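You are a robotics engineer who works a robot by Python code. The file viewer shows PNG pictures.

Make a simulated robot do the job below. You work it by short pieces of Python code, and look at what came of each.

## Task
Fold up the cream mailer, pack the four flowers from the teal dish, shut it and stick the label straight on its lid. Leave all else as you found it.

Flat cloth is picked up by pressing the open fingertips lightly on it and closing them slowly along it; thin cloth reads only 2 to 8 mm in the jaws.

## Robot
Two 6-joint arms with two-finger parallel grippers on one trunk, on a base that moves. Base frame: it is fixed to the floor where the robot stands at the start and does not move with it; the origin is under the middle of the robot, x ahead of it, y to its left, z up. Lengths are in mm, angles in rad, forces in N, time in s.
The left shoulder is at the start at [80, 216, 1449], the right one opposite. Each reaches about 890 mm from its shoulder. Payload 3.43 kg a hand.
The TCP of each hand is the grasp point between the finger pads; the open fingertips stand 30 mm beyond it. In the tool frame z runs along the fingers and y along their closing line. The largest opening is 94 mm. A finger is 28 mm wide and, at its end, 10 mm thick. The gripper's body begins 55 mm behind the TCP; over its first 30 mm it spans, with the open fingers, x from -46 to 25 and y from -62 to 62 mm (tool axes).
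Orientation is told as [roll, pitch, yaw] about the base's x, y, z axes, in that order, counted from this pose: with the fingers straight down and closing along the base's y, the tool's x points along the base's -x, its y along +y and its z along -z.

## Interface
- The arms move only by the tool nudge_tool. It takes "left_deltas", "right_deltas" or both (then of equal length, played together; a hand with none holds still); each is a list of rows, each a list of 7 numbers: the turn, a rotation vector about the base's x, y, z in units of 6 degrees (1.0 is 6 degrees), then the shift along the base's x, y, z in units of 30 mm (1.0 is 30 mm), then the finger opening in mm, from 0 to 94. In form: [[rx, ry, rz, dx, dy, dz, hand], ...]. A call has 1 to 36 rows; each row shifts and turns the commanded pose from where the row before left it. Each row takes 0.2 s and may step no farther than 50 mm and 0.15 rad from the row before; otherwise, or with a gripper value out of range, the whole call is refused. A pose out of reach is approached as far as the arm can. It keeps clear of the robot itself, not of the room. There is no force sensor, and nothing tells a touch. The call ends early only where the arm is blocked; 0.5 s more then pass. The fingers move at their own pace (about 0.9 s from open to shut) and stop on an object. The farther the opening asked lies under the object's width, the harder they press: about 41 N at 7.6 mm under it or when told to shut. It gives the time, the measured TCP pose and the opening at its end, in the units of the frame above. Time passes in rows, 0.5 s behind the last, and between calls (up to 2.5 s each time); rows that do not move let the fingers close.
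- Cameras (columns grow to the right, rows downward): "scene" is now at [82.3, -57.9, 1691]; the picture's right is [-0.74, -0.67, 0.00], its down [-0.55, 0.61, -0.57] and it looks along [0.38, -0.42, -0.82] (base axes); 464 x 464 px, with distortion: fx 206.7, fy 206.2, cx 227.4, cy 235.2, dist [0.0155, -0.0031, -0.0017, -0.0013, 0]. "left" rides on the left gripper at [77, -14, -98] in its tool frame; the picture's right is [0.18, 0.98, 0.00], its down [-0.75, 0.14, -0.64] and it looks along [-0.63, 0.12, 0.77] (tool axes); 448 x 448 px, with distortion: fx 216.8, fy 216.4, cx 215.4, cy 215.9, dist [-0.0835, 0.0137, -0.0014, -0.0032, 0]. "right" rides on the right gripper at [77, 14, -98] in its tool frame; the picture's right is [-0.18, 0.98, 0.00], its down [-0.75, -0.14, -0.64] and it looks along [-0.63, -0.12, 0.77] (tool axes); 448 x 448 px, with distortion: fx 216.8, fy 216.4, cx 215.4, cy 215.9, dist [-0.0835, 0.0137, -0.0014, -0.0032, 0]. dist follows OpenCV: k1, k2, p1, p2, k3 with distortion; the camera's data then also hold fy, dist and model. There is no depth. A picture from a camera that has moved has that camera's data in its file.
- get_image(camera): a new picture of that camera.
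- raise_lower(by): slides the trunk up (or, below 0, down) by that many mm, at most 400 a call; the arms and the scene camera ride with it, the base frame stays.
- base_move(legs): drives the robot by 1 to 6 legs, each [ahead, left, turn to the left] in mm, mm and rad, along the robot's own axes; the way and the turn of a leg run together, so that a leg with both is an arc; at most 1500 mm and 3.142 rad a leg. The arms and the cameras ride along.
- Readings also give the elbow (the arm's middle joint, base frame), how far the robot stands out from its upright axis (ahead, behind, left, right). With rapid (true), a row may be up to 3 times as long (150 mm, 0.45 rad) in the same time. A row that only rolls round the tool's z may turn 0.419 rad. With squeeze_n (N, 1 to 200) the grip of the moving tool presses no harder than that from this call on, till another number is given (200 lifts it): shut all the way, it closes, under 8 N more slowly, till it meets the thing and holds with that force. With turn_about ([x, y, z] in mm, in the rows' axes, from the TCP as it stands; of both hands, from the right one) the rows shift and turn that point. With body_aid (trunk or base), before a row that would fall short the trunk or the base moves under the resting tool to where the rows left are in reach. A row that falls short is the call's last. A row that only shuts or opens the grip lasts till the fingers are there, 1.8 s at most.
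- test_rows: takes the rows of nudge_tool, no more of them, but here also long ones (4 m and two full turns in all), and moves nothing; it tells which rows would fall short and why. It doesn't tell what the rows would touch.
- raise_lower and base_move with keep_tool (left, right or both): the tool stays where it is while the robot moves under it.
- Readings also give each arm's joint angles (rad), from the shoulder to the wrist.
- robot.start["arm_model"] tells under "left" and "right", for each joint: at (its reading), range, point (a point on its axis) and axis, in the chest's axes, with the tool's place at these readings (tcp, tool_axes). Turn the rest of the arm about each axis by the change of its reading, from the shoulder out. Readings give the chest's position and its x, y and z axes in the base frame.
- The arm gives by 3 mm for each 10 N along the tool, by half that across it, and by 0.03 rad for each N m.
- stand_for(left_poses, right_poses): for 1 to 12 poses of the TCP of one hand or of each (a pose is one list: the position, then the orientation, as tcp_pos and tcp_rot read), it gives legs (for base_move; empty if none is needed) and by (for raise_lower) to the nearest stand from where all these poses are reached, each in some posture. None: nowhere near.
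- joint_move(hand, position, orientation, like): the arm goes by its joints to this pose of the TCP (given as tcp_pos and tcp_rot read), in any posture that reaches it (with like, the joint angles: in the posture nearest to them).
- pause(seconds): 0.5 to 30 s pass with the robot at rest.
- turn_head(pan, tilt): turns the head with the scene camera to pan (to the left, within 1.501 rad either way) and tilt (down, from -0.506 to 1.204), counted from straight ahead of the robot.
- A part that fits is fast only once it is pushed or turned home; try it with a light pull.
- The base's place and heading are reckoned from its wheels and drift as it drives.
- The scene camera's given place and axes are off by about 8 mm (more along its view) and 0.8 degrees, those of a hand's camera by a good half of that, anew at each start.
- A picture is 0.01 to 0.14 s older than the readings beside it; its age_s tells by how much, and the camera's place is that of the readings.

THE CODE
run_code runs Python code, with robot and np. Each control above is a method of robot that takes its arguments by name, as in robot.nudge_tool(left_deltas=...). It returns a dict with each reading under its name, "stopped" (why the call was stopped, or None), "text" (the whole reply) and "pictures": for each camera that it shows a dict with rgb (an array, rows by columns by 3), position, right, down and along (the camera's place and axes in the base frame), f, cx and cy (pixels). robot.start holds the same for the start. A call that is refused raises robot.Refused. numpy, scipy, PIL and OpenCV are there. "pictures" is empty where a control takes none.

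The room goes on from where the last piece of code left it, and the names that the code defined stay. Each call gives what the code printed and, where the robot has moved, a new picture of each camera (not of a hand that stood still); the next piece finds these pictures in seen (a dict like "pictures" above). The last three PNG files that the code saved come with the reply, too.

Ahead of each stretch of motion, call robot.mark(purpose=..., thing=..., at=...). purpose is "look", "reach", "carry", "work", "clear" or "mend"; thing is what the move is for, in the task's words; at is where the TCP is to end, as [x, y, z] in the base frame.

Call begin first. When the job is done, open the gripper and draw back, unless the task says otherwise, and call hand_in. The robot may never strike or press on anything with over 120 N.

Request:
begin()

```text
The code runs in /workdir/runs/start0.
t: 0.0
left_tcp_pos: [458.2, -51.9, 997.7]
left_tcp_rot: [-0.001, -0.001, 0.002]
left_opening: 94.1
left_joint angles: [-0.614, 0.335, 0.0, 1.621, 0.0, -1.957, 0.614]
left_elbow: [205.4, 127.7, 1120.2]
right_tcp_pos: [391.6, -428.7, 976.7]
right_tcp_rot: [0.0, -0.001, -0.002]
right_opening: 94.1
right_joint angles: [0.6, 0.096, 0.0, 1.88, 0.0, -1.976, -0.599]
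right_elbow: [141.9, -254.7, 1092.2]
trunk travel left (down, up): [-780.0, 60.0]
robot x, y, heading: [1.2, 0.1, -0.003]
stands out: [511.0, 332.0, 313.0, 491.0]
chest position: [0.2, 0.5, 1449.3]
chest axes: [[1.0, 0.0, -0.0002], [0.0, 1.0, 0.0001], [0.0002, -0.0001, 1.0]]
head pan, tilt: [-0.838, 0.967]
at 0 s; pictures: scene, right, left
```

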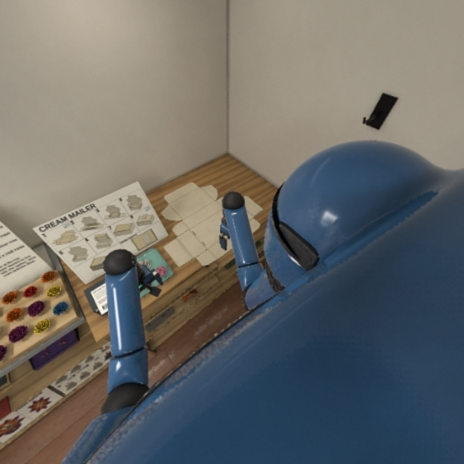

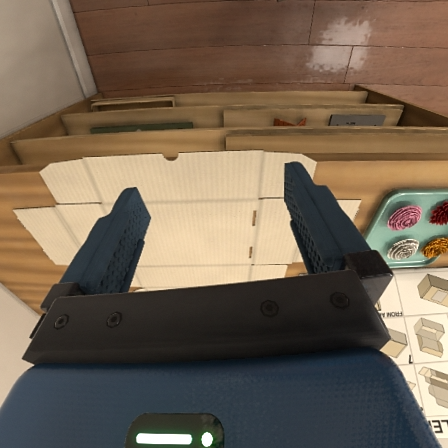

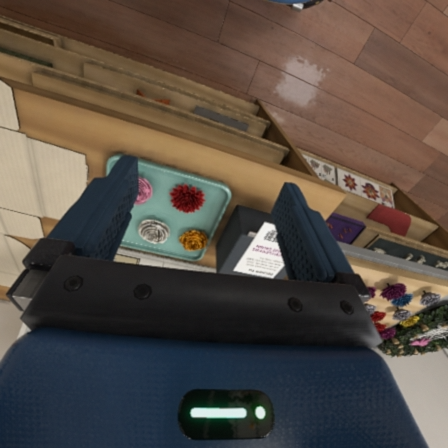

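```python
from PIL import Image
import numpy as np, cv2, os
print(robot.start.keys())
print(robot.start['text'] if 'text' in robot.start else '')
print(robot.start['arm_model'])
for k,p in robot.start['pictures'].items():
    print(k,{a:b for a,b in p.items() if a!='rgb'})
def save(p,name,box=None,s=3):
    im=Image.fromarray(p['rgb'] if isinstance(p,dict) else p)
    if box: im=im.crop(box)
    im=im.resize((int(im.width*s),int(im.height*s)),Image.LANCZOS)
    im.save(name)
P=robot.start['pictures']
save(P['scene'],'a.png',(0,140,300,380),5)
save(P['right'],'b.png',None,3)
save(P['left'],'c.png',None,3)
print(os.getcwd())
print([m for m in dir(robot) if not m.startswith('_')])
```

```text
dict_keys(['stopped', 'text', 't', 'left_tcp_pos', 'left_tcp_rot', 'left_opening', 'left_joint angles', 'left_elbow', 'right_tcp_pos', 'right_tcp_rot', 'right_opening', 'right_joint angles', 'right_elbow', 'trunk travel left (down, up)', 'robot x, y, heading', 'stands out', 'chest position', 'chest axes', 'head pan, tilt', 'pictures', 'arm_model'])
t: 0.0
left_tcp_pos: [458.2, -51.9, 997.7]
left_tcp_rot: [-0.001, -0.001, 0.002]
left_opening: 94.1
left_joint angles: [-0.614, 0.335, 0.0, 1.621, 0.0, -1.957, 0.614]
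left_elbow: [205.4, 127.7, 1120.2]
right_tcp_pos: [391.6, -428.7, 976.7]
right_tcp_rot: [0.0, -0.001, -0.002]
right_opening: 94.1
right_joint angles: [0.6, 0.096, 0.0, 1.88, 0.0, -1.976, -0.599]
right_elbow: [141.9, -254.7, 1092.2]
trunk travel left (down, up): [-780.0, 60.0]
robot x, y, heading: [1.2, 0.1, -0.003]
stands out: [511.0, 332.0, 313.0, 491.0]
chest position: [0.2, 0.5, 1449.3]
chest axes: [[1.0, 0.0, -0.0002], [0.0, 1.0, 0.0001], [0.0002, -0.0001, 1.0]]
head pan, tilt: [-0.838, 0.967]
{'left': {'at': [-0.6147, 0.33598, 0.0, 1.62071, 0.0, -1.95669, 0.61488], 'range': [[-1.8675, 1.8675], [-1.15192, 2.16421], [0.0, 0.0], [0.03491, 2.56563], [-2.86234, 2.86234], [-2.00713, 2.00713], [-3.00197, 3.00197]], 'point': [[79.7, 215.8, 102.1], [79.7, 215.8, 0.2], [109.0, 195.1, -102.4], [205.9, 126.7, -329.7], [294.2, 64.3, -325.8], [457.6, -51.1, -244.5], [457.7, -51.1, -314.5]], 'axis': [[-0.0002, 0.0001, 1.0], [-0.5768, -0.8169, 0.0], [0.0, 0.0, 0.0], [-0.5768, -0.8169, 0.0], [-0.7568, 0.5343, -0.3765], [-0.5768, -0.8169, -0.0001], [-0.0002, 0.0001, 1.0]], 'slides': [False, False, False, False, False, False, False], 'tcp': [457.7, -51.1, -449.5], 'tool_axes': [[-1.0, 0.0, -0.0002], [0.0, 1.0, -0.0001], [0.0002, -0.0001, -1.0]]}, 'right': {'at': [0.59952, 0.09669, 0.0, 1.87955, 0.00035, -1.97571, -0.59847], 'range': [[-1.8675, 1.8675], [-1.15192, 2.16421], [0.0, 0.0], [0.03491, 2.56563], [-2.86234, 2.86234], [-2.00713, 2.00713], [-3.00197, 3.00197]], 'point': [[79.7, -215.5, 102.1], [79.7, -215.5, 0.2], [88.4, -221.4, -108.0], [139.1, -256.1, -356.9], [228.2, -317.0, -350.8], [392.1, -429.0, -265.6], [392.1, -429.0, -335.6]], 'axis': [[0.0002, -0.0001, -1.0], [-0.5643, -0.8256, 0.0], [0.0, 0.0, 0.0], [-0.5643, -0.8256, 0.0], [0.7586, -0.5185, 0.3946], [-0.5642, -0.8256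, -0.0003], [0.0008, -0.0002, -1.0]], 'slides': [False, False, False, False, False, False, False], 'tcp': [392.2, -429.0, -470.6], 'tool_axes': [[-1.0, 0.001, -0.0008], [0.001, 1.0, -0.0002], [0.0008, -0.0002, -1.0]]}}
scene {'position': array([  82.3,  -57.9, 1691. ]), 'right': array([-7.436e-01, -6.686e-01,  1.000e-04]), 'down': array([-0.5506,  0.6122, -0.5675]), 'along': array([ 0.3794, -0.422 , -0.8234]), 'f': 206.7, 'cx': 227.4, 'cy': 235.2, 'fy': 206.2, 'dist': array([ 0.0155, -0.0031, -0.0017, -0.0013,  0.    ]), 'model': 'radial', 'age_s': 0.05}
right {'position': array([ 315.2, -414.3, 1075.5]), 'right': array([1.848e-01, 9.827e-01, 8.000e-04]), 'down': array([ 0.7524, -0.142 ,  0.6432]), 'along': array([ 0.6322, -0.1183, -0.7657]), 'f': 216.8, 'cx': 215.4, 'cy': 215.9, 'fy': 216.4, 'dist': array([-0.0835,  0.0137, -0.0014, -0.0032,  0.    ]), 'model': 'radial', 'age_s': 0.048}
left {'position': array([ 382.2,  -64.4, 1096.7]), 'right': array([-1.846e-01,  9.828e-01, -2.000e-04]), 'down': array([0.7541, 0.1418, 0.6413]), 'along': array([ 0.6303,  0.1182, -0.7673]), 'f': 216.8, 'cx': 215.4, 'cy': 215.9, 'fy': 216.4, 'dist': array([-0.0835,  0.0137, -0.0014, -0.0032,  0.    ]), 'model': 'radial', 'age_s': 0.028}
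/workdir/runs/start0
['Refused', 'start']
at 0 s; pictures: a.png, b.png, c.png
```

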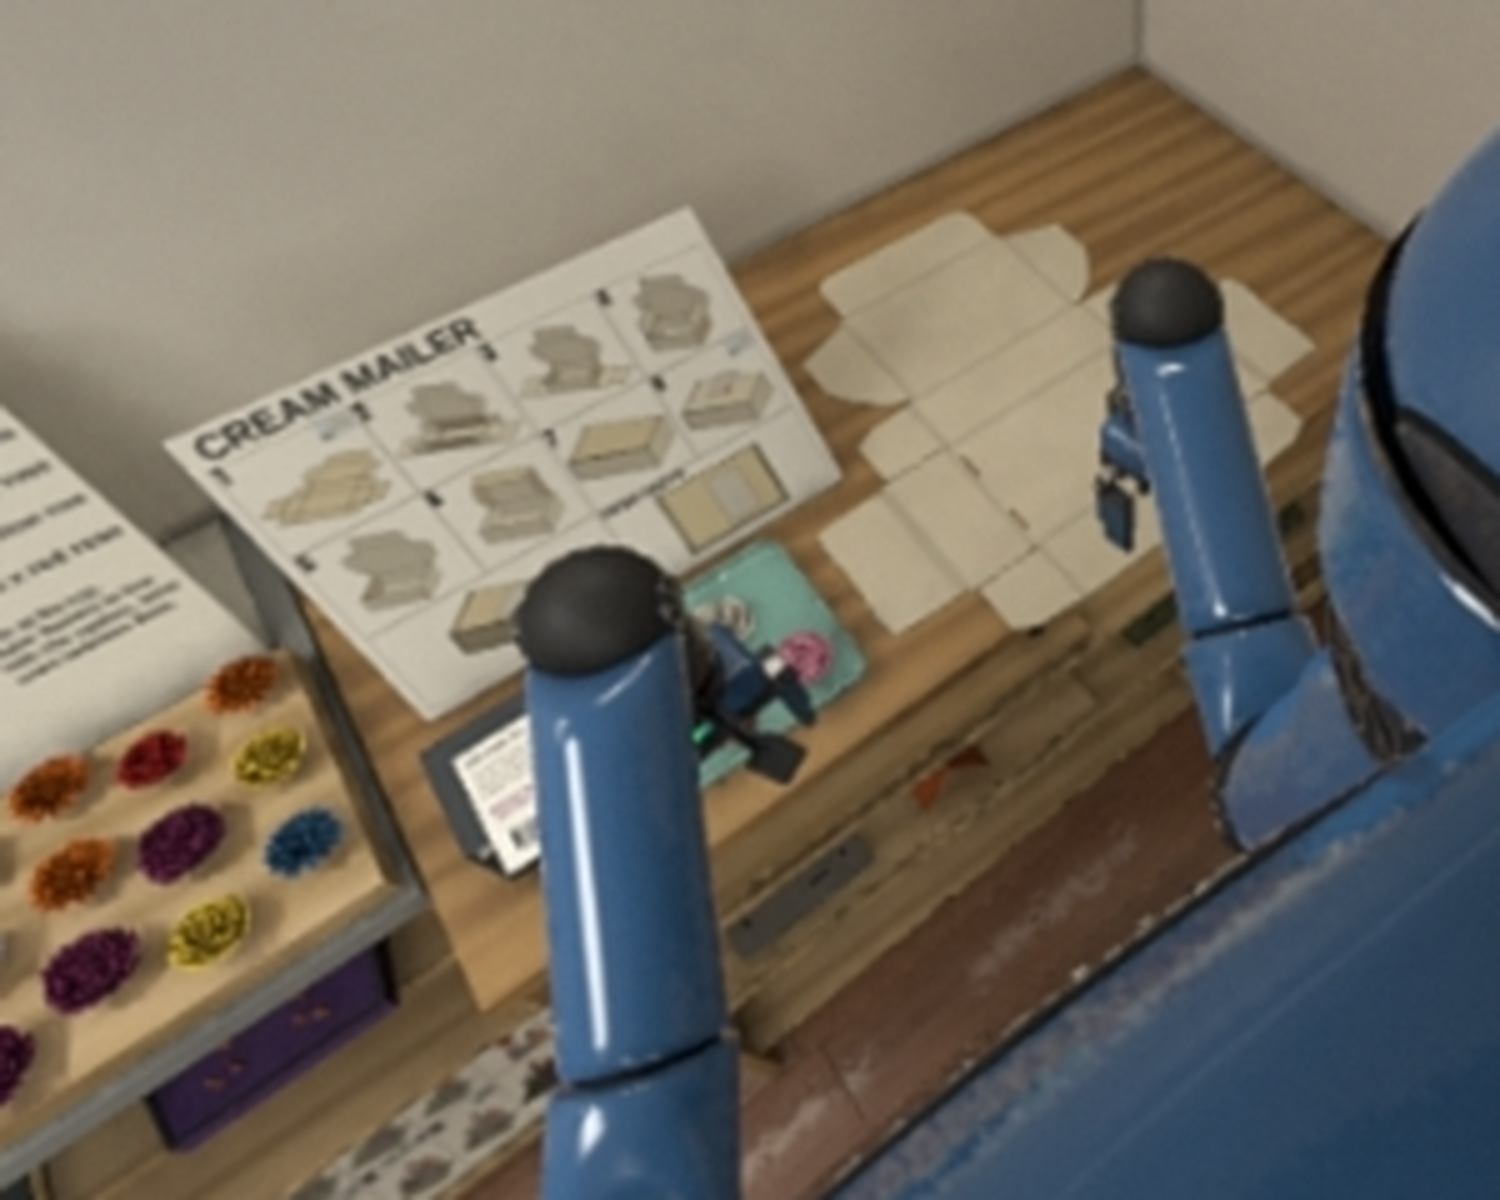

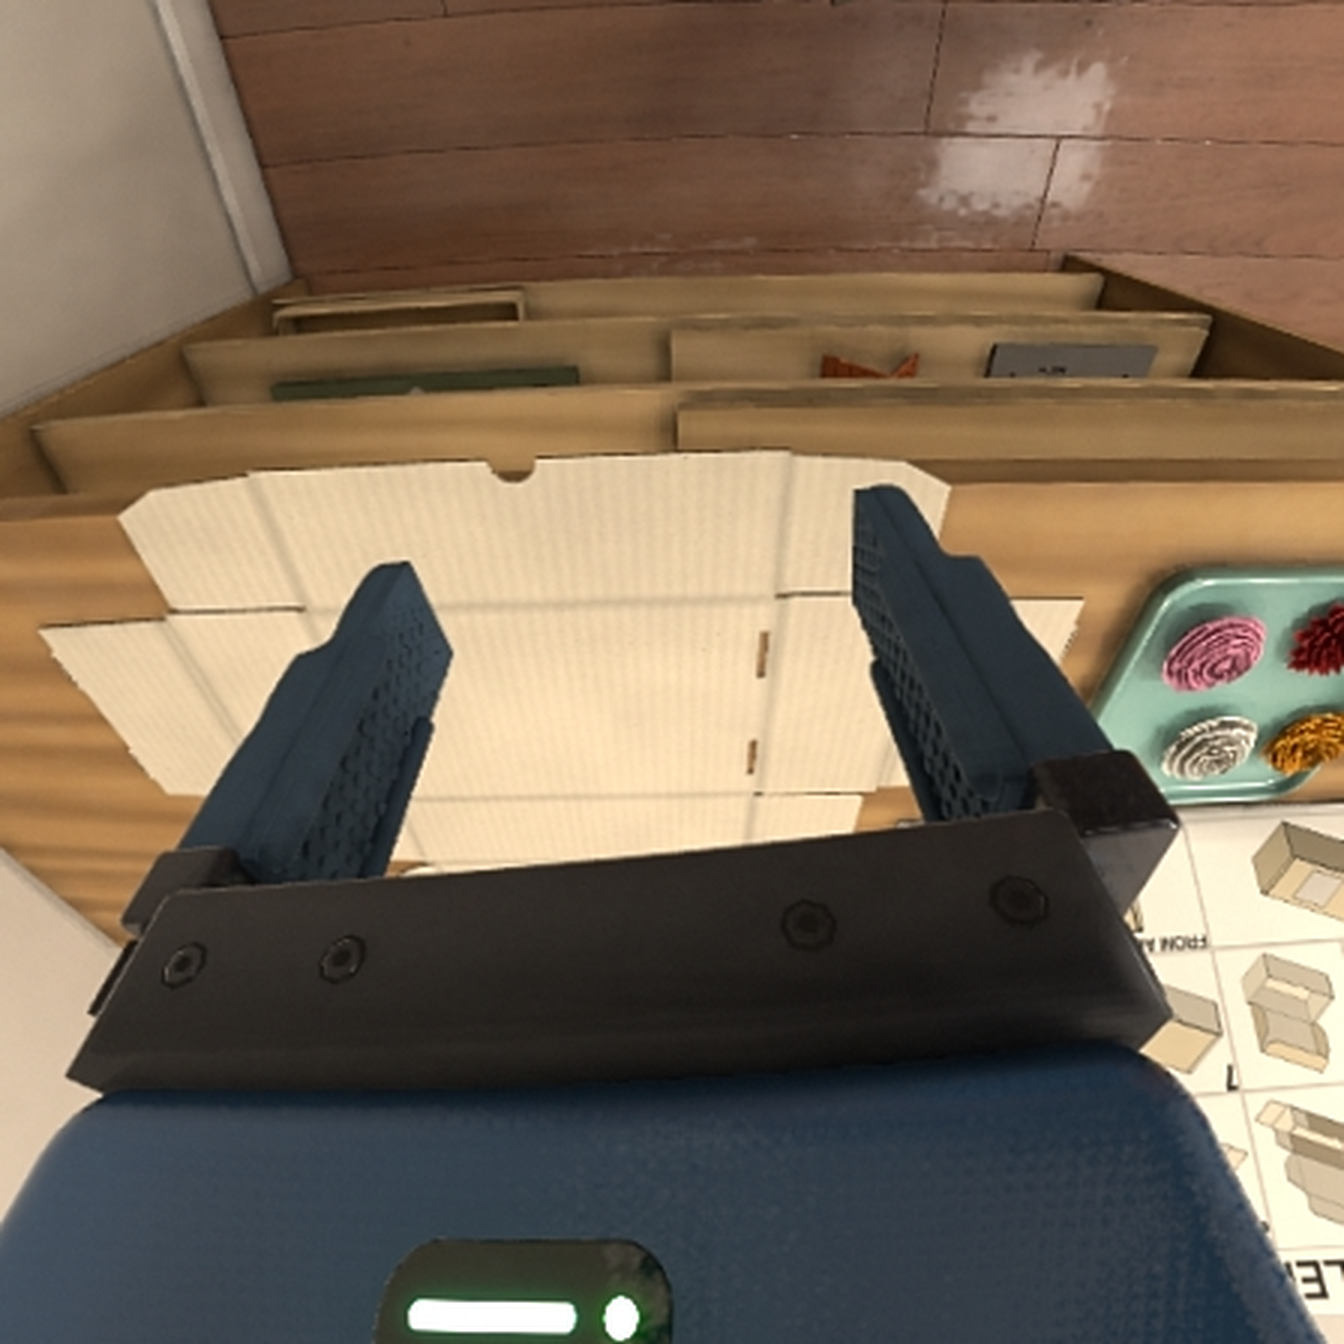

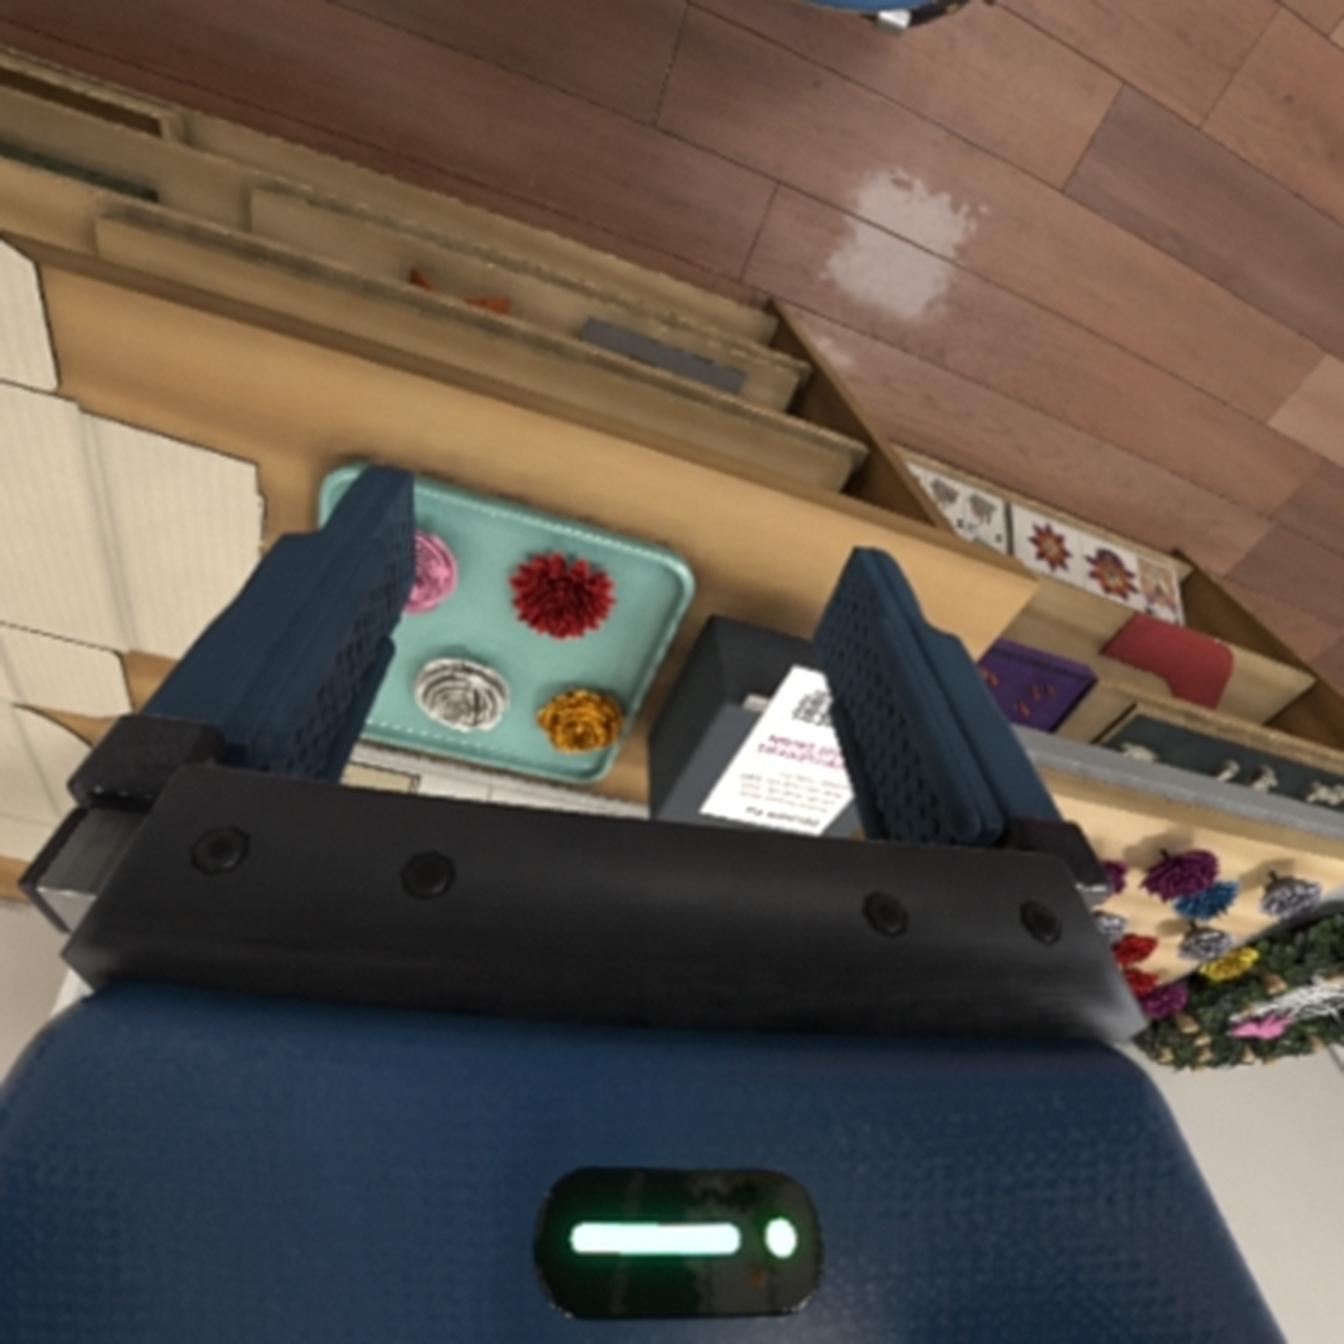

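```python
from scipy.spatial.transform import Rotation as Rot
def K(p): return np.array([[p['f'],0,p['cx']],[0,p['fy'],p['cy']],[0,0,1.]])
def Rc(p):
    R=np.array([p['right'],p['down'],p['along']]).T
    u,_,v=np.linalg.svd(R); return u@v
def ray(p,uv):
    n=cv2.undistortPointsIter(np.array([[uv]],float),K(p),np.array(p['dist'],float),None,None,(3,100,1e-9))[0,0]
    d=Rc(p)@np.array([n[0],n[1],1.]); return np.array(p['position'],float),d/np.linalg.norm(d)
def proj(p,X):
    X=np.atleast_2d(np.array(X,float)); c=(X-p['position'])@Rc(p)
    return cv2.projectPoints(c,np.zeros(3),np.zeros(3),K(p),np.array(p['dist'],float))[0][:,0]
def onz(p,uv,z):
    o,d=ray(p,uv); return o+d*(z-o[2])/d[2]
def tri(obs):
    A=np.zeros((3,3));b=np.zeros(3);rs=[]
    for p,uv in obs:
        o,d=ray(p,uv);M=np.eye(3)-np.outer(d,d);A+=M;b+=M@o;rs.append((o,d))
    X=np.linalg.solve(A,b)
    return X.round(1),[round(float(np.linalg.norm(np.cross(X-o,d))),1) for o,d in rs]
S=lambda x,y:(P['scene'],(x/5-.5,y/5+140-.5))
R_=lambda x,y:(P['right'],(x/3-.5,y/3-.5))
L_=lambda x,y:(P['left'],(x/3-.5,y/3-.5))
print(tri([S(895,635),R_(1083,600),L_(258,463)]))
print(tri([R_(1083,600),L_(258,463)]))
print(tri([R_(950,485),L_(38,263)]))
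print(tri([R_(863,796),L_(122,652)]))
print(tri([R_(1210,748),L_(461,693)]))
print(tri([S(1313,347),R_(39,630)]))
print(tri([S(1018,519),R_(763,654)]))
print(tri([S(970,465),R_(752,757)]))
```

```text
(array([ 541. , -224.6,  808.9]), [1.4, 3.1, 1.7])
(array([ 541.6, -224.9,  809.2]), [2.4, 2.4])
(array([ 464.2, -302.9,  808.3]), [1.5, 1.5])
(array([ 685.3, -336.4,  808.3]), [3.2, 3.2])
(array([ 660.8, -123.5,  826.7]), [3.1, 3.1])
(array([ 454.5, -764.8,  823.7]), [2.6, 2.6])
(array([ 549.9, -393.6,  806.4]), [2.2, 2.2])
(array([ 634.2, -406.4,  807.4]), [1.7, 1.7])
at 0 s; pictures: none, as the robot has not moved
```

```python
def ortho(p,z,xr,yr,s=2,grid=50,name=None):
    xs=np.arange(xr[1],xr[0],-1/s);ys=np.arange(yr[1],yr[0],-1/s)
    Y,X=np.meshgrid(ys,xs)
    pts=np.stack([X.ravel(),Y.ravel(),np.full(X.size,z)],1)
    c=(pts-p['position'])@Rc(p)
    x=c[:,0]/c[:,2];y=c[:,1]/c[:,2];k1,k2,p1,p2,k3=p['dist'];r2=x*x+y*y
    f=1+k1*r2+k2*r2*r2
    u=(x*f+2*p1*x*y+p2*(r2+2*x*x))*p['f']+p['cx'];v=(y*f+p1*(r2+2*y*y)+2*p2*x*y)*p['fy']+p['cy']
    bad=(c[:,2]<=0)|(r2>4.5);u[bad]=-10
    im=cv2.remap(p['rgb'],u.reshape(X.shape).astype(np.float32),v.reshape(X.shape).astype(np.float32),cv2.INTER_CUBIC)
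    im=np.ascontiguousarray(im)
    if grid:
        for gx in range(int(np.ceil(xr[0]/grid)*grid),int(xr[1]),grid):
            r=int((xr[1]-gx)*s);cv2.putText(im,str(gx),(2,r-2),0,.45,(255,0,0),1)
            for gy in range(int(np.ceil(yr[0]/grid)*grid),int(yr[1]),grid):
                cc=int((yr[1]-gy)*s);cv2.drawMarker(im,(cc,r),(0,0,255),cv2.MARKER_CROSS,7,1)
        for gy in range(int(np.ceil(yr[0]/grid)*grid),int(yr[1]),grid):
            cc=int((yr[1]-gy)*s);cv2.putText(im,str(gy),(cc-15,12),0,.45,(255,0,0),1)
    if name: Image.fromarray(im).save(name)
    return im
ortho(P['scene'],808,(380,1100),(-950,250),1.25,name='a.png')
ortho(P['right'],808,(380,800),(-850,-100),2,name='b.png')
ortho(P['left'],808,(380,900),(-500,250),2,name='c.png');
```

```text
at 0 s; pictures: a.png, b.png, c.png
```

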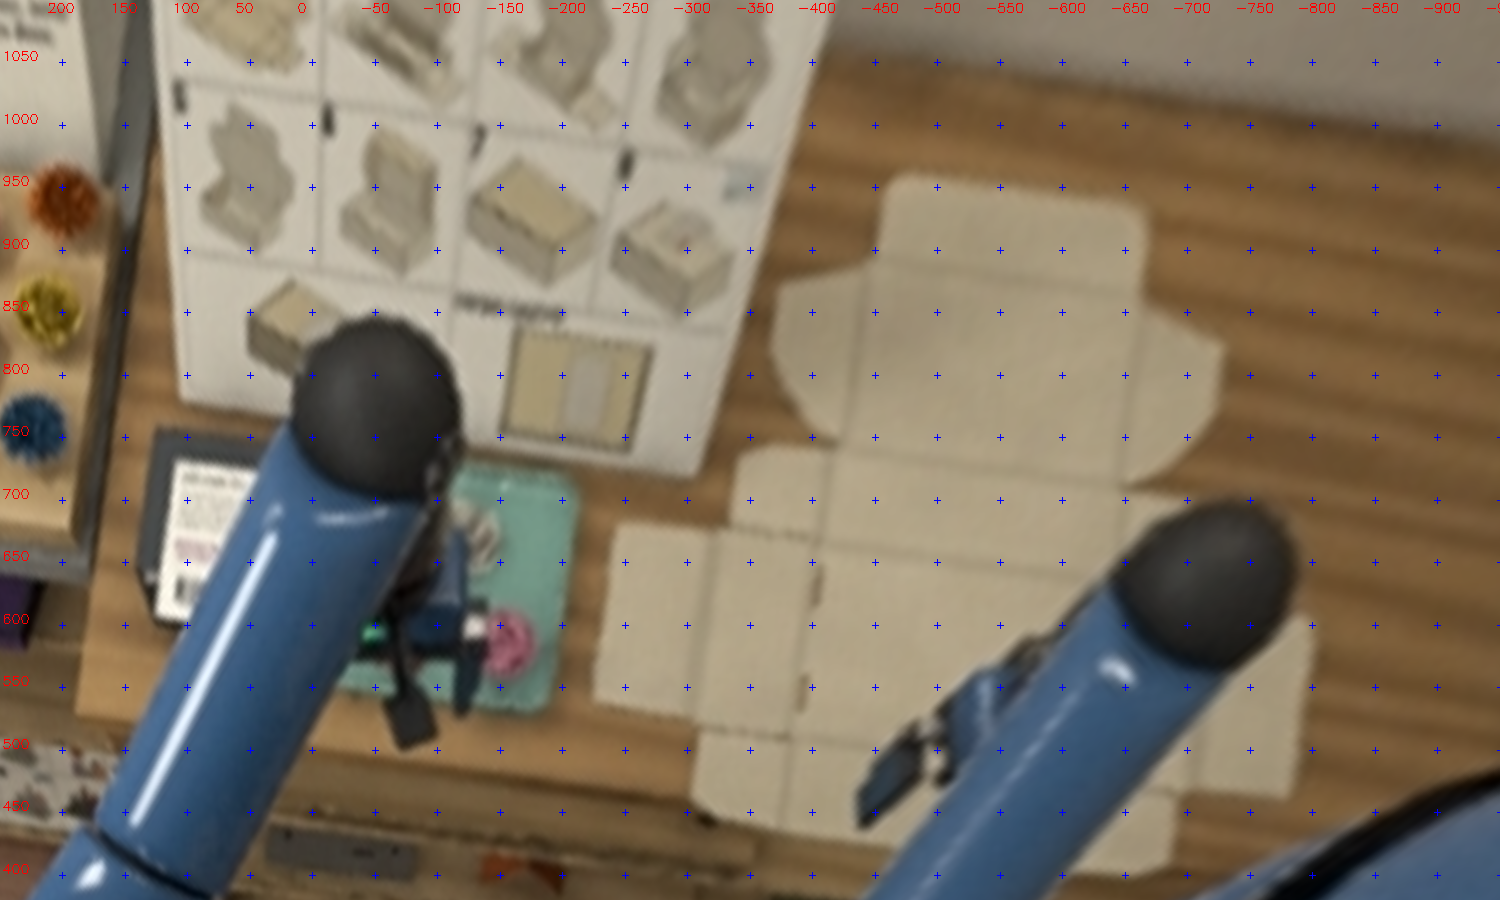

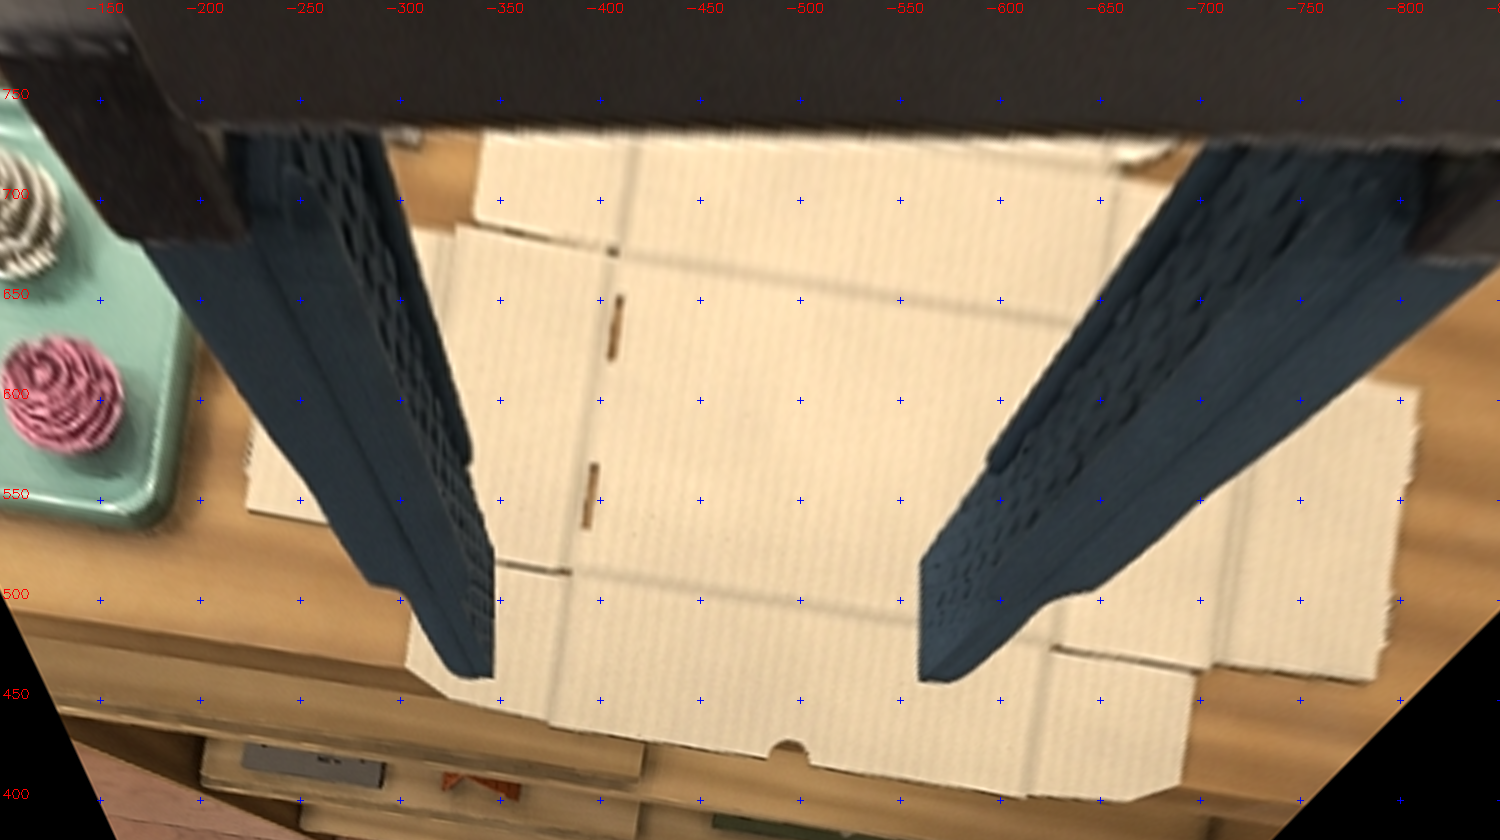

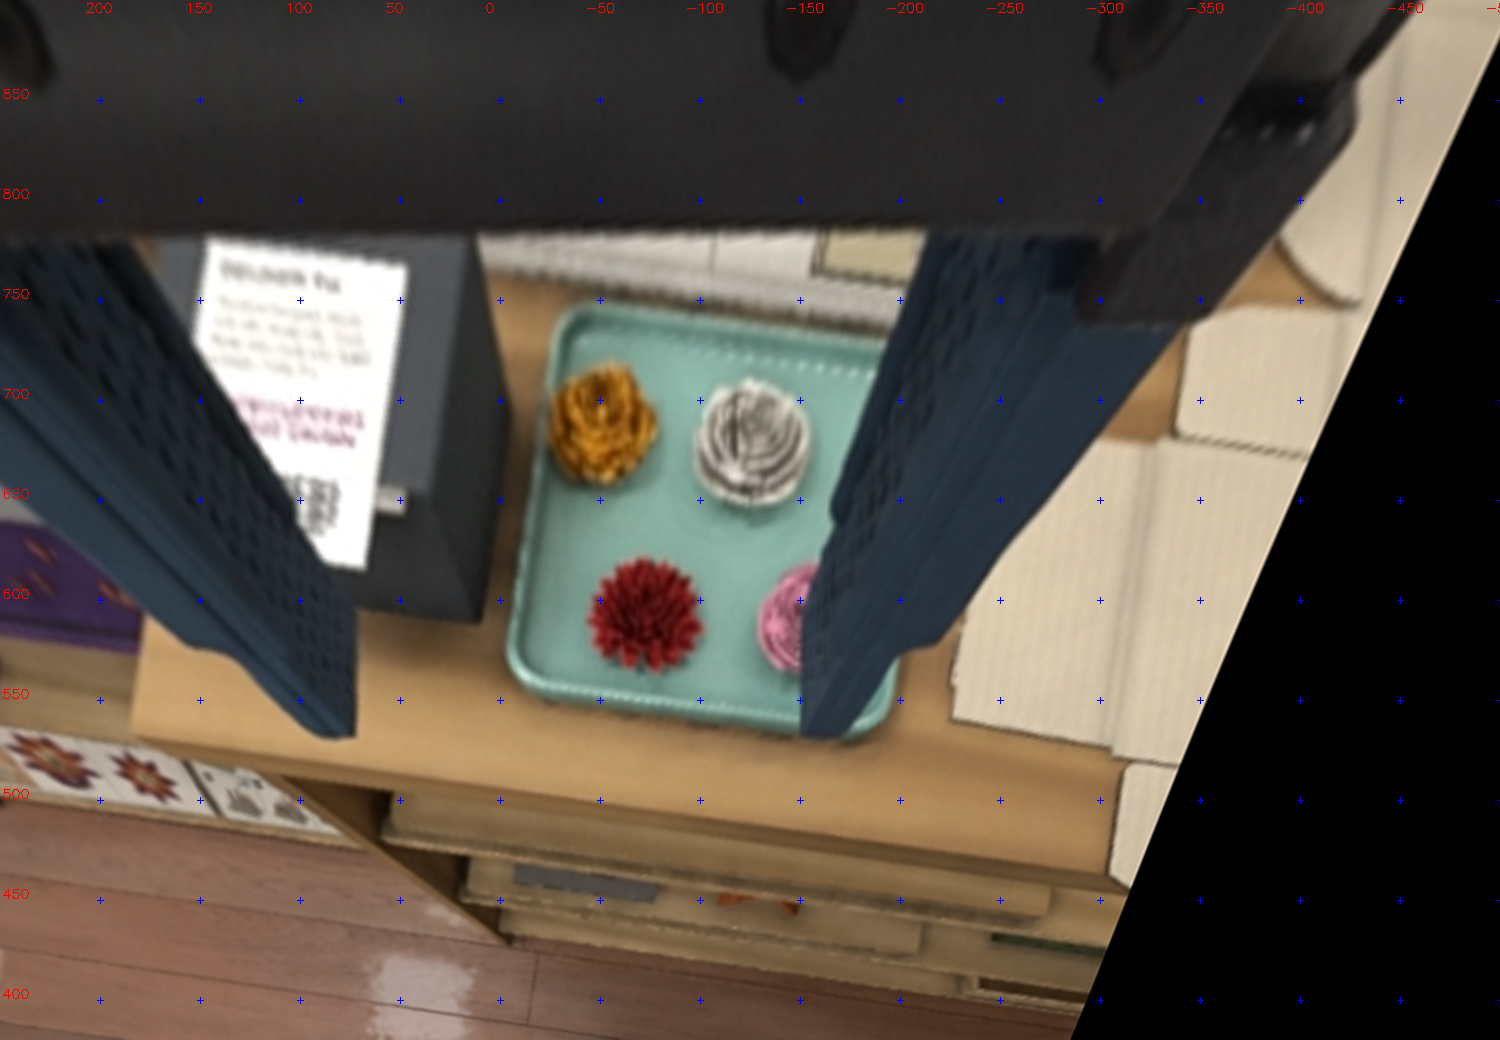

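```python
print('table edge',[onz(*L_(*q),807).round() for q in [(1037,580),(38,263),(600,425)]],[onz(*R_(*q),807).round() for q in [(0,520),(118,515),(950,485),(1340,487)]])
print('shelf foot',tri([R_(1065,256),L_(772,298)]), onz(*R_(1065,256),0), onz(*R_(295,280),0))
print('shelf boards',tri([R_(1210,318),L_(808,368)]),tri([R_(678,405),L_(98,212)]))
print('wall/floor',[onz(*R_(*q),0).round() for q in [(210,0),(290,280)]])
print('table corner',onz(*S(1140,67),807),onz(*S(1395,243),807),onz(*S(730,265),807))
for z in (50,150,250): print('base front',z,[onz(*L_(*q),z).round() for q in [(790,2),(895,28),(985,2)]])
print('label', tri([S(507,873),L_(880,690)]), tri([S(452,757),L_(818,833)]))
print('sheet', onz(*S(430,720),807),onz(*S(841,478),807))
save(P['scene'],'a.png',(25,175,175,290),10)
save(P['right'],'b.png',(360,255,448,448),7)
```

```text
table edge [array([532., 182., 807.]), array([ 463., -303.,  807.]), array([494., -65., 807.])] [array([ 397., -753.,  807.]), array([ 407., -689.,  807.]), array([ 467., -302.,  807.]), array([ 499., -104.,  807.])]
shelf foot (array([548.7, 152.8,  48.8]), [3.4, 3.4]) [563.41055152 179.23260163   0.        ] [ 390.63350225 -966.41867268    0.        ]
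shelf boards (array([556.2, 144.1, 374.5]), [2.0, 2.0]) (array([ 483.1, -422.5,  596.6]), [0.4, 0.4])
wall/floor [array([  71., -915.,    0.]), array([ 389., -974.,    0.])]
table corner [  965.99037746 -1042.28461412   807.        ] [ 491.40496511 -983.29757467  807.        ] [1065.27363964 -413.78181687  807.        ]
base front 50 [array([217.,  81.,  50.]), array([212., 214.,  50.]), array([164., 313.,  50.])]
base front 150 [array([233.,  67., 150.]), array([229., 188., 150.]), array([185., 277., 150.])]
base front 250 [array([249.,  53., 250.]), array([245., 161., 250.]), array([206., 241., 250.])]
label (array([610. , 122.1, 818.1]), [5.9, 5.9]) (array([685.4,  95.5, 875.2]), [0.0, 0.0])
sheet [782.2795244  104.52248743 807.        ] [ 719.97552877 -304.42806721  807.        ]
at 0 s; pictures: a.png, b.png
```

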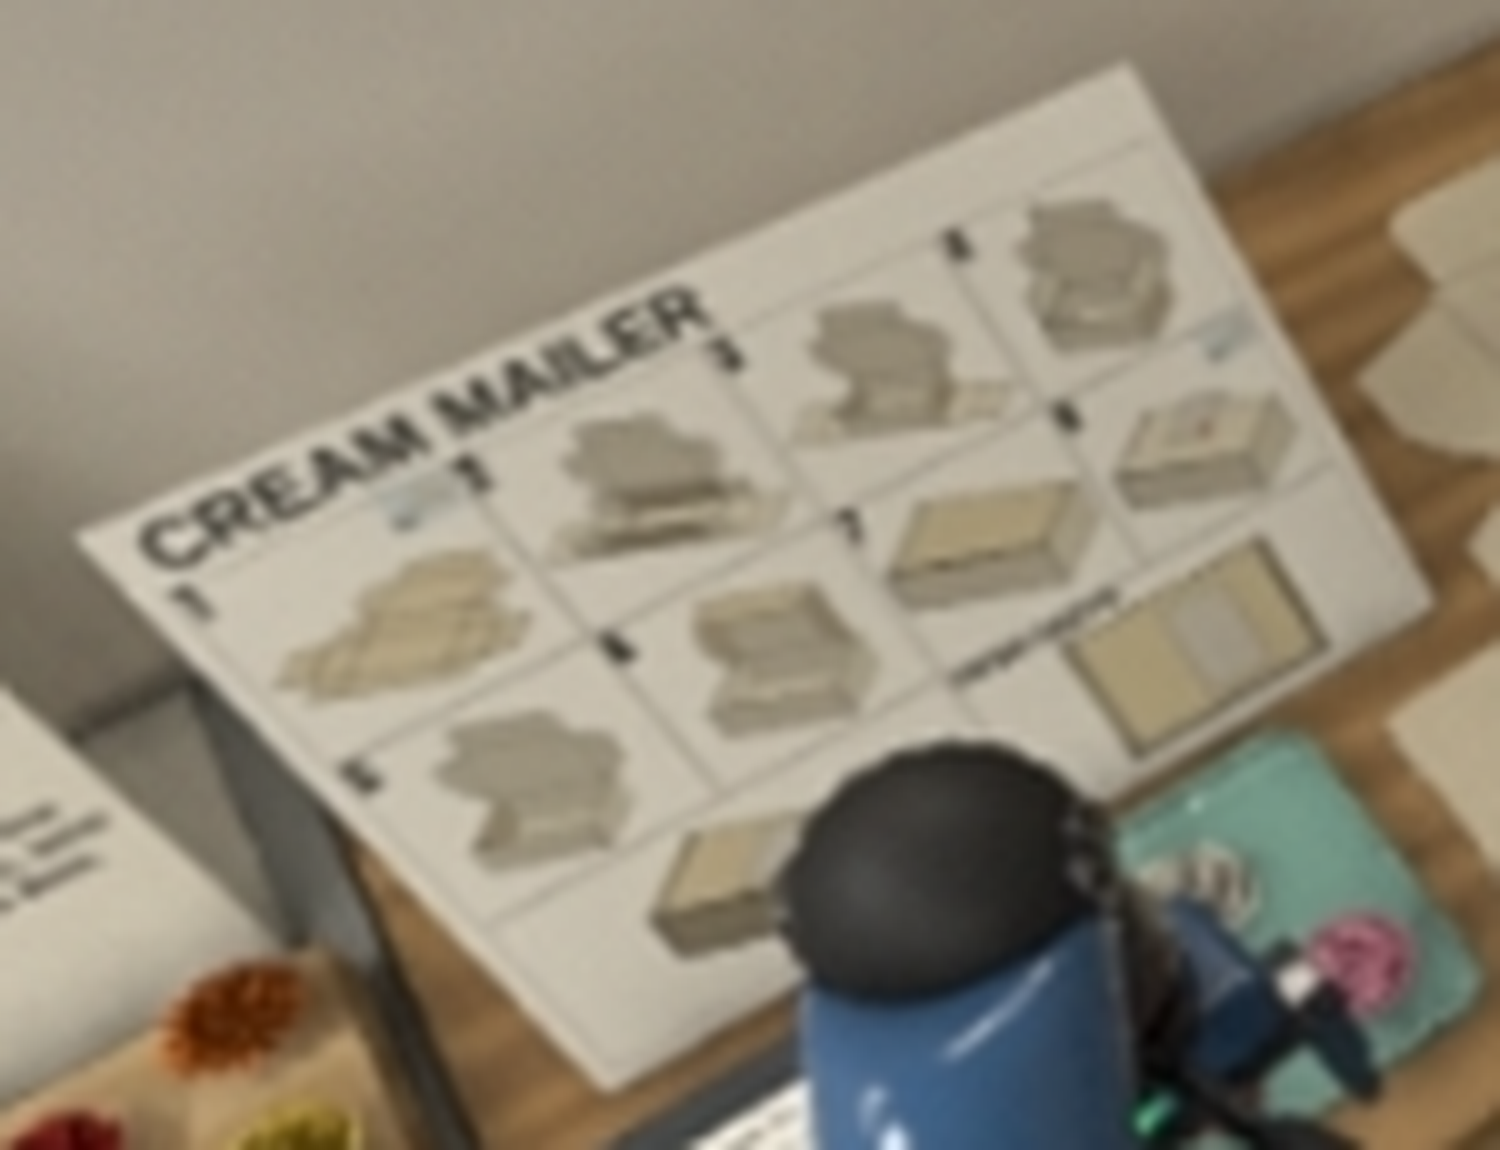

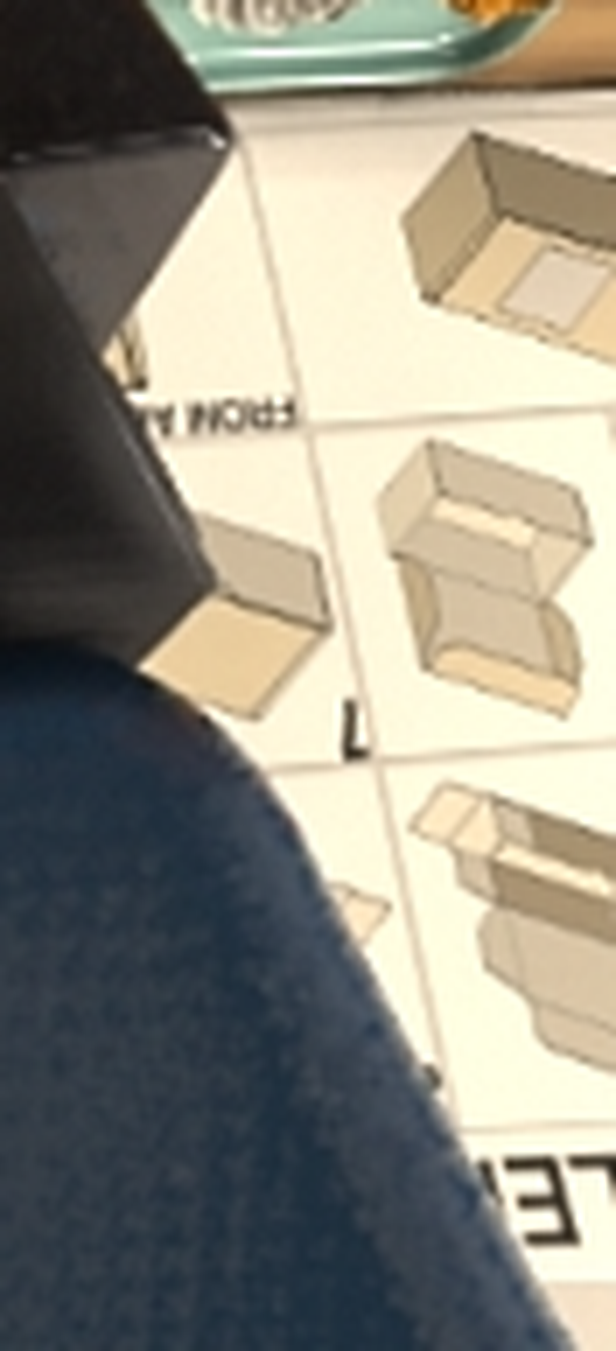

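```python
from scipy.optimize import least_squares
AM=robot.start['arm_model']
R0=np.diag([-1.,1,-1])
def rpy2R(r): return Rot.from_euler('xyz',r).as_matrix()@R0
def R2rpy(R): return Rot.from_matrix(R@R0.T).as_euler('xyz')
def rv(ax,deg): 
    ax=np.array(ax,float);return Rot.from_rotvec(ax/np.linalg.norm(ax)*np.radians(deg)).as_matrix()
def fk(h,q,pts=False):
    m=AM[h];R=np.eye(3);t=np.zeros(3);PP=[]
    for i in range(7):
        p=np.array(m['point'][i]);PP.append(R@p+t)
        if i==2: continue
        Ri=Rot.from_rotvec(np.array(m['axis'][i])*(q[i]-m['at'][i])).as_matrix()
        t=R@(p-Ri@p)+t;R=R@Ri
    out=(R@np.array(m['tcp'])+t,R@np.array(m['tool_axes']).T)
    return out+(PP,) if pts else out
IDX=[0,1,3,4,5,6]
def ik(h,p,R,q0):
    m=AM[h];lo=np.array(m['range'])[IDX,0];hi=np.array(m['range'])[IDX,1]
    def f(x):
        q=np.zeros(7);q[IDX]=x;pp,RR=fk(h,q)
        return np.r_[pp-p,200*Rot.from_matrix(RR@R.T).as_rotvec()]
    x0=np.clip(np.array(q0)[IDX],lo+1e-3,hi-1e-3)
    r=least_squares(f,x0,bounds=(lo,hi),max_nfev=60)
    q=np.zeros(7);q[IDX]=r.x;return q,float(np.linalg.norm(r.fun))
def TR(z,y):
    z=np.array(z,float);z/=np.linalg.norm(z);y=np.array(y,float);y-=z*(y@z);y/=np.linalg.norm(y)
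    return np.array([np.cross(y,z),y,z]).T
last=robot.start
def row(p0,R0_,p1,R1,g):
    return list(Rot.from_matrix(R1@R0_.T).as_rotvec()/np.radians(6))+list((np.array(p1)-p0)/30)+[g]
def cur(h): return np.array(last[h+'_tcp_pos']),rpy2R(last[h+'_tcp_rot'])
def tst(h,poses):
    p,R=cur(h);rows=[]
    for p1,R1 in poses: rows.append(row(p,R,p1,R1,50));p,R=np.array(p1,float),R1
    r=robot.test_rows(**{h+'_deltas':rows});return r
# candidates in robot frame, box centre 481 ahead, 30 right
C=np.array([481,-30,807.])
def chk(h,uvw,R,zs=1420):
    q,e=ik(h,C+uvw-[0,0,zs],R,last[h+'_joint angles']);PP=fk(h,q,True)[2]
    print(h,uvw,'err',round(e,1),q[IDX].round(2),'elb',(PP[3]+[0,0,zs]).round(),'wr',(PP[5]+[0,0,zs]).round())
D=R0
chk('right',[20,-70,30],D);chk('left',[20,70,30],D)
chk('left',[-175,60,10],rv([0,1,0],-45)@D)
chk('left',[-50,60,75],D)
chk('right',[200,-130,30],rv([1,0,0],45)@D)
chk('right',[200,-130,30],rv([1,0,0],45)@rv([0,0,1],90)@D)
chk('right',[100,-110,130],rv([1,0,0],45)@D)
chk('right',[0,-290,60],rv([1,0,0],15)@D)
chk('right',[0,-120,190],D)
chk('left',[0,450,40],D)
chk('left',[-50,600,80],rv([0,1,0],-90)@rv([0,0,1],90)@D)
chk('left',[-70,0,85],rv([0,1,0],-90)@rv([0,0,1],90)@D)
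r=tst('left',[(np.array([306,30,846.]),rv([0,1,0],-45)@D)]);print(r['text'])
```

```text
right [20, -70, 30] err 0.0 [-0.27  0.23  1.35  0.   -1.58  0.27] elb [ 194. -184. 1076.] wr [ 501. -100. 1042.]
left [20, 70, 30] err 0.0 [-0.4   0.29  1.27 -0.   -1.56  0.4 ] elb [ 208.  162. 1084.] wr [ 501.   40. 1042.]
left [-175, 60, 10] err 0.0 [-1.16 -0.38  1.72 -0.8  -1.12  1.44] elb [  40.  306. 1069.] wr [161.  30. 962.]
left [-50, 60, 75] err 0.0 [-0.49  0.12  1.64  0.   -1.76  0.49] elb [ 149.  179. 1064.] wr [ 431.   30. 1087.]
right [200, -130, 30] err 47.9 [ 0.13  0.83  0.22  0.8  -1.14 -0.46] elb [ 370. -254. 1204.] wr [ 625. -287. 1013.]
right [200, -130, 30] err 47.9 [ 0.13  0.83  0.22  0.8  -1.14 -2.03] elb [ 370. -254. 1204.] wr [ 625. -287. 1013.]
right [100, -110, 130] err 0.0 [ 0.14  0.44  1.17  0.78 -1.69 -0.07] elb [ 265. -241. 1108.] wr [ 581. -285. 1082.]
right [0, -290, 60] err 0.0 [ 0.37  0.21  1.45  0.25 -1.75 -0.34] elb [ 184. -256. 1073.] wr [ 481. -373. 1065.]
right [0, -120, 190] err 17.5 [-0.16  0.17  1.9   0.   -2.01  0.16] elb [ 178. -200. 1070.] wr [ 470. -152. 1192.]
left [0, 450, 40] err 0.0 [ 0.47  0.27  1.33 -0.   -1.6  -0.47] elb [ 197.  276. 1081.] wr [ 481.  420. 1052.]
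left [-50, 600, 80] err 0.0 [ 1.18  0.26  0.79  1.78 -1.24 -0.56] elb [ 128.  334. 1079.] wr [226. 570. 887.]
left [-70, 0, 85] err 0.0 [-1.1  -0.1   1.25  1.36  1.14  0.47] elb [  81.  214. 1056.] wr [206. -30. 892.]
left hand would fall short: row 1 (row 1: the arm would meet the robot's body; short by 18.0 mm and 0.07 rad; no clear posture reaches the last pose from here; it does with the base -71.0 mm ahead and 71.0 to the left; it does with the tool turned by [-0.192, 0.0, -0.192] rad about the base axes; with body_aid the robot looks for a place from which the rows are in reach)
at 0 s; pictures: scene
```

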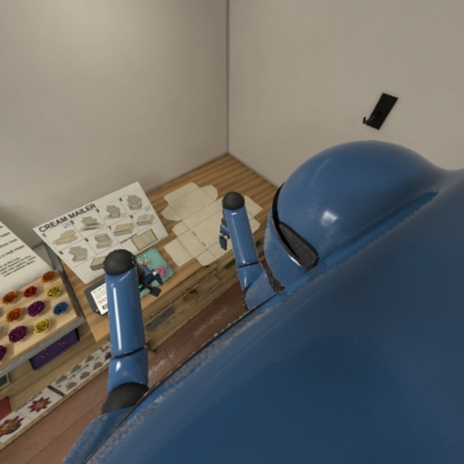

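```python
th=-0.148
n=np.array([np.cos(th),np.sin(th)]);t=np.array([-np.sin(th),np.cos(th)])
goal=n*(501-350)+t*(-402)
d=goal-np.array([1.2,0.1]);dth=th+0.003
c,s=np.cos(-0.003+dth/2),np.sin(-0.003+dth/2)
leg=np.array([[c,s],[-s,c]])@d*(dth/2)/np.sin(dth/2)
print(goal,leg)
robot.mark(purpose='reach',thing='cream mailer',at=[391.6,-428.7,976.7])
r=robot.turn_head(pan=0.0,tilt=0.75)
last=robot.base_move(legs=[[leg[0],leg[1],dth]],keep_tool='both')
print(last['text'])
```

```text
[  90.07022676 -419.87183074] [ 120.40026173 -412.43331139]
t: 3.8
left_tcp_pos: [457.1, -50.4, 997.9]
left_tcp_rot: [-0.002, -0.002, 0.002]
left_opening: 94.1
left_joint angles: [-0.525, 0.227, 0.0, 1.78, 0.002, -2.004, 0.543]
left_elbow: [199.4, 109.4, 1105.4]
right_tcp_pos: [391.8, -428.3, 976.3]
right_tcp_rot: [-0.002, -0.001, 0.0]
right_opening: 94.1
right_joint angles: [0.48, 0.005, 0.0, 1.986, -0.003, -1.991, -0.497]
right_elbow: [124.5, -280.9, 1087.1]
trunk travel left (down, up): [-780.0, 60.0]
robot x, y, heading: [14.1, -48.1, -0.014]
stands out: [498.0, 346.0, 344.0, 438.0]
chest position: [15.0, -47.7, 1448.3]
chest axes: [[0.9999, -0.0172, -0.0003], [0.0172, 0.9999, 0.0005], [0.0003, -0.0005, 1.0]]
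head pan, tilt: [0.0, 0.75]
cut short: leg 1
at 4 s; pictures: scene
```

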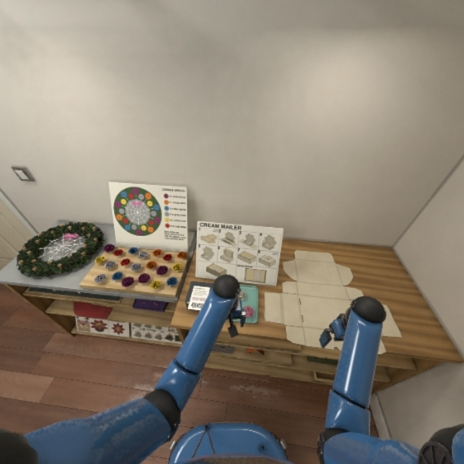

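```python
P1=seen
x0,y0,h0=last['robot x, y, heading']
d=goal-np.array([x0,y0]);dth=th-h0
c,s=np.cos(h0+dth/2),np.sin(h0+dth/2)
leg=np.array([[c,s],[-s,c]])@d*(dth/2)/np.sin(dth/2)
robot.mark(purpose='reach',thing='cream mailer',at=[530,-480,998])
last=robot.base_move(legs=[[leg[0],leg[1],dth]])
print(last['text'])
```

```text
t: 6.8
left_tcp_pos: [526.2, -475.7, 999.7]
left_tcp_rot: [-0.003, -0.001, -0.132]
left_opening: 94.1
left_joint angles: [-0.525, 0.227, 0.0, 1.78, 0.002, -2.004, 0.543]
left_elbow: [285.1, -285.2, 1103.1]
right_tcp_pos: [410.4, -841.9, 974.7]
right_tcp_rot: [-0.003, -0.002, -0.132]
right_opening: 94.1
right_joint angles: [0.48, 0.005, 0.0, 1.986, -0.002, -1.991, -0.497]
right_elbow: [162.7, -659.7, 1085.9]
trunk travel left (down, up): [-780.0, 60.0]
robot x, y, heading: [86.2, -411.7, -0.145]
stands out: [498.0, 380.0, 374.0, 438.0]
chest position: [85.7, -413.8, 1448.8]
chest axes: [[0.989, -0.148, -0.0004], [0.148, 0.989, 0.0009], [0.0003, -0.001, 1.0]]
head pan, tilt: [0.0, 0.75]
at 7 s; pictures: scene, right, left
```

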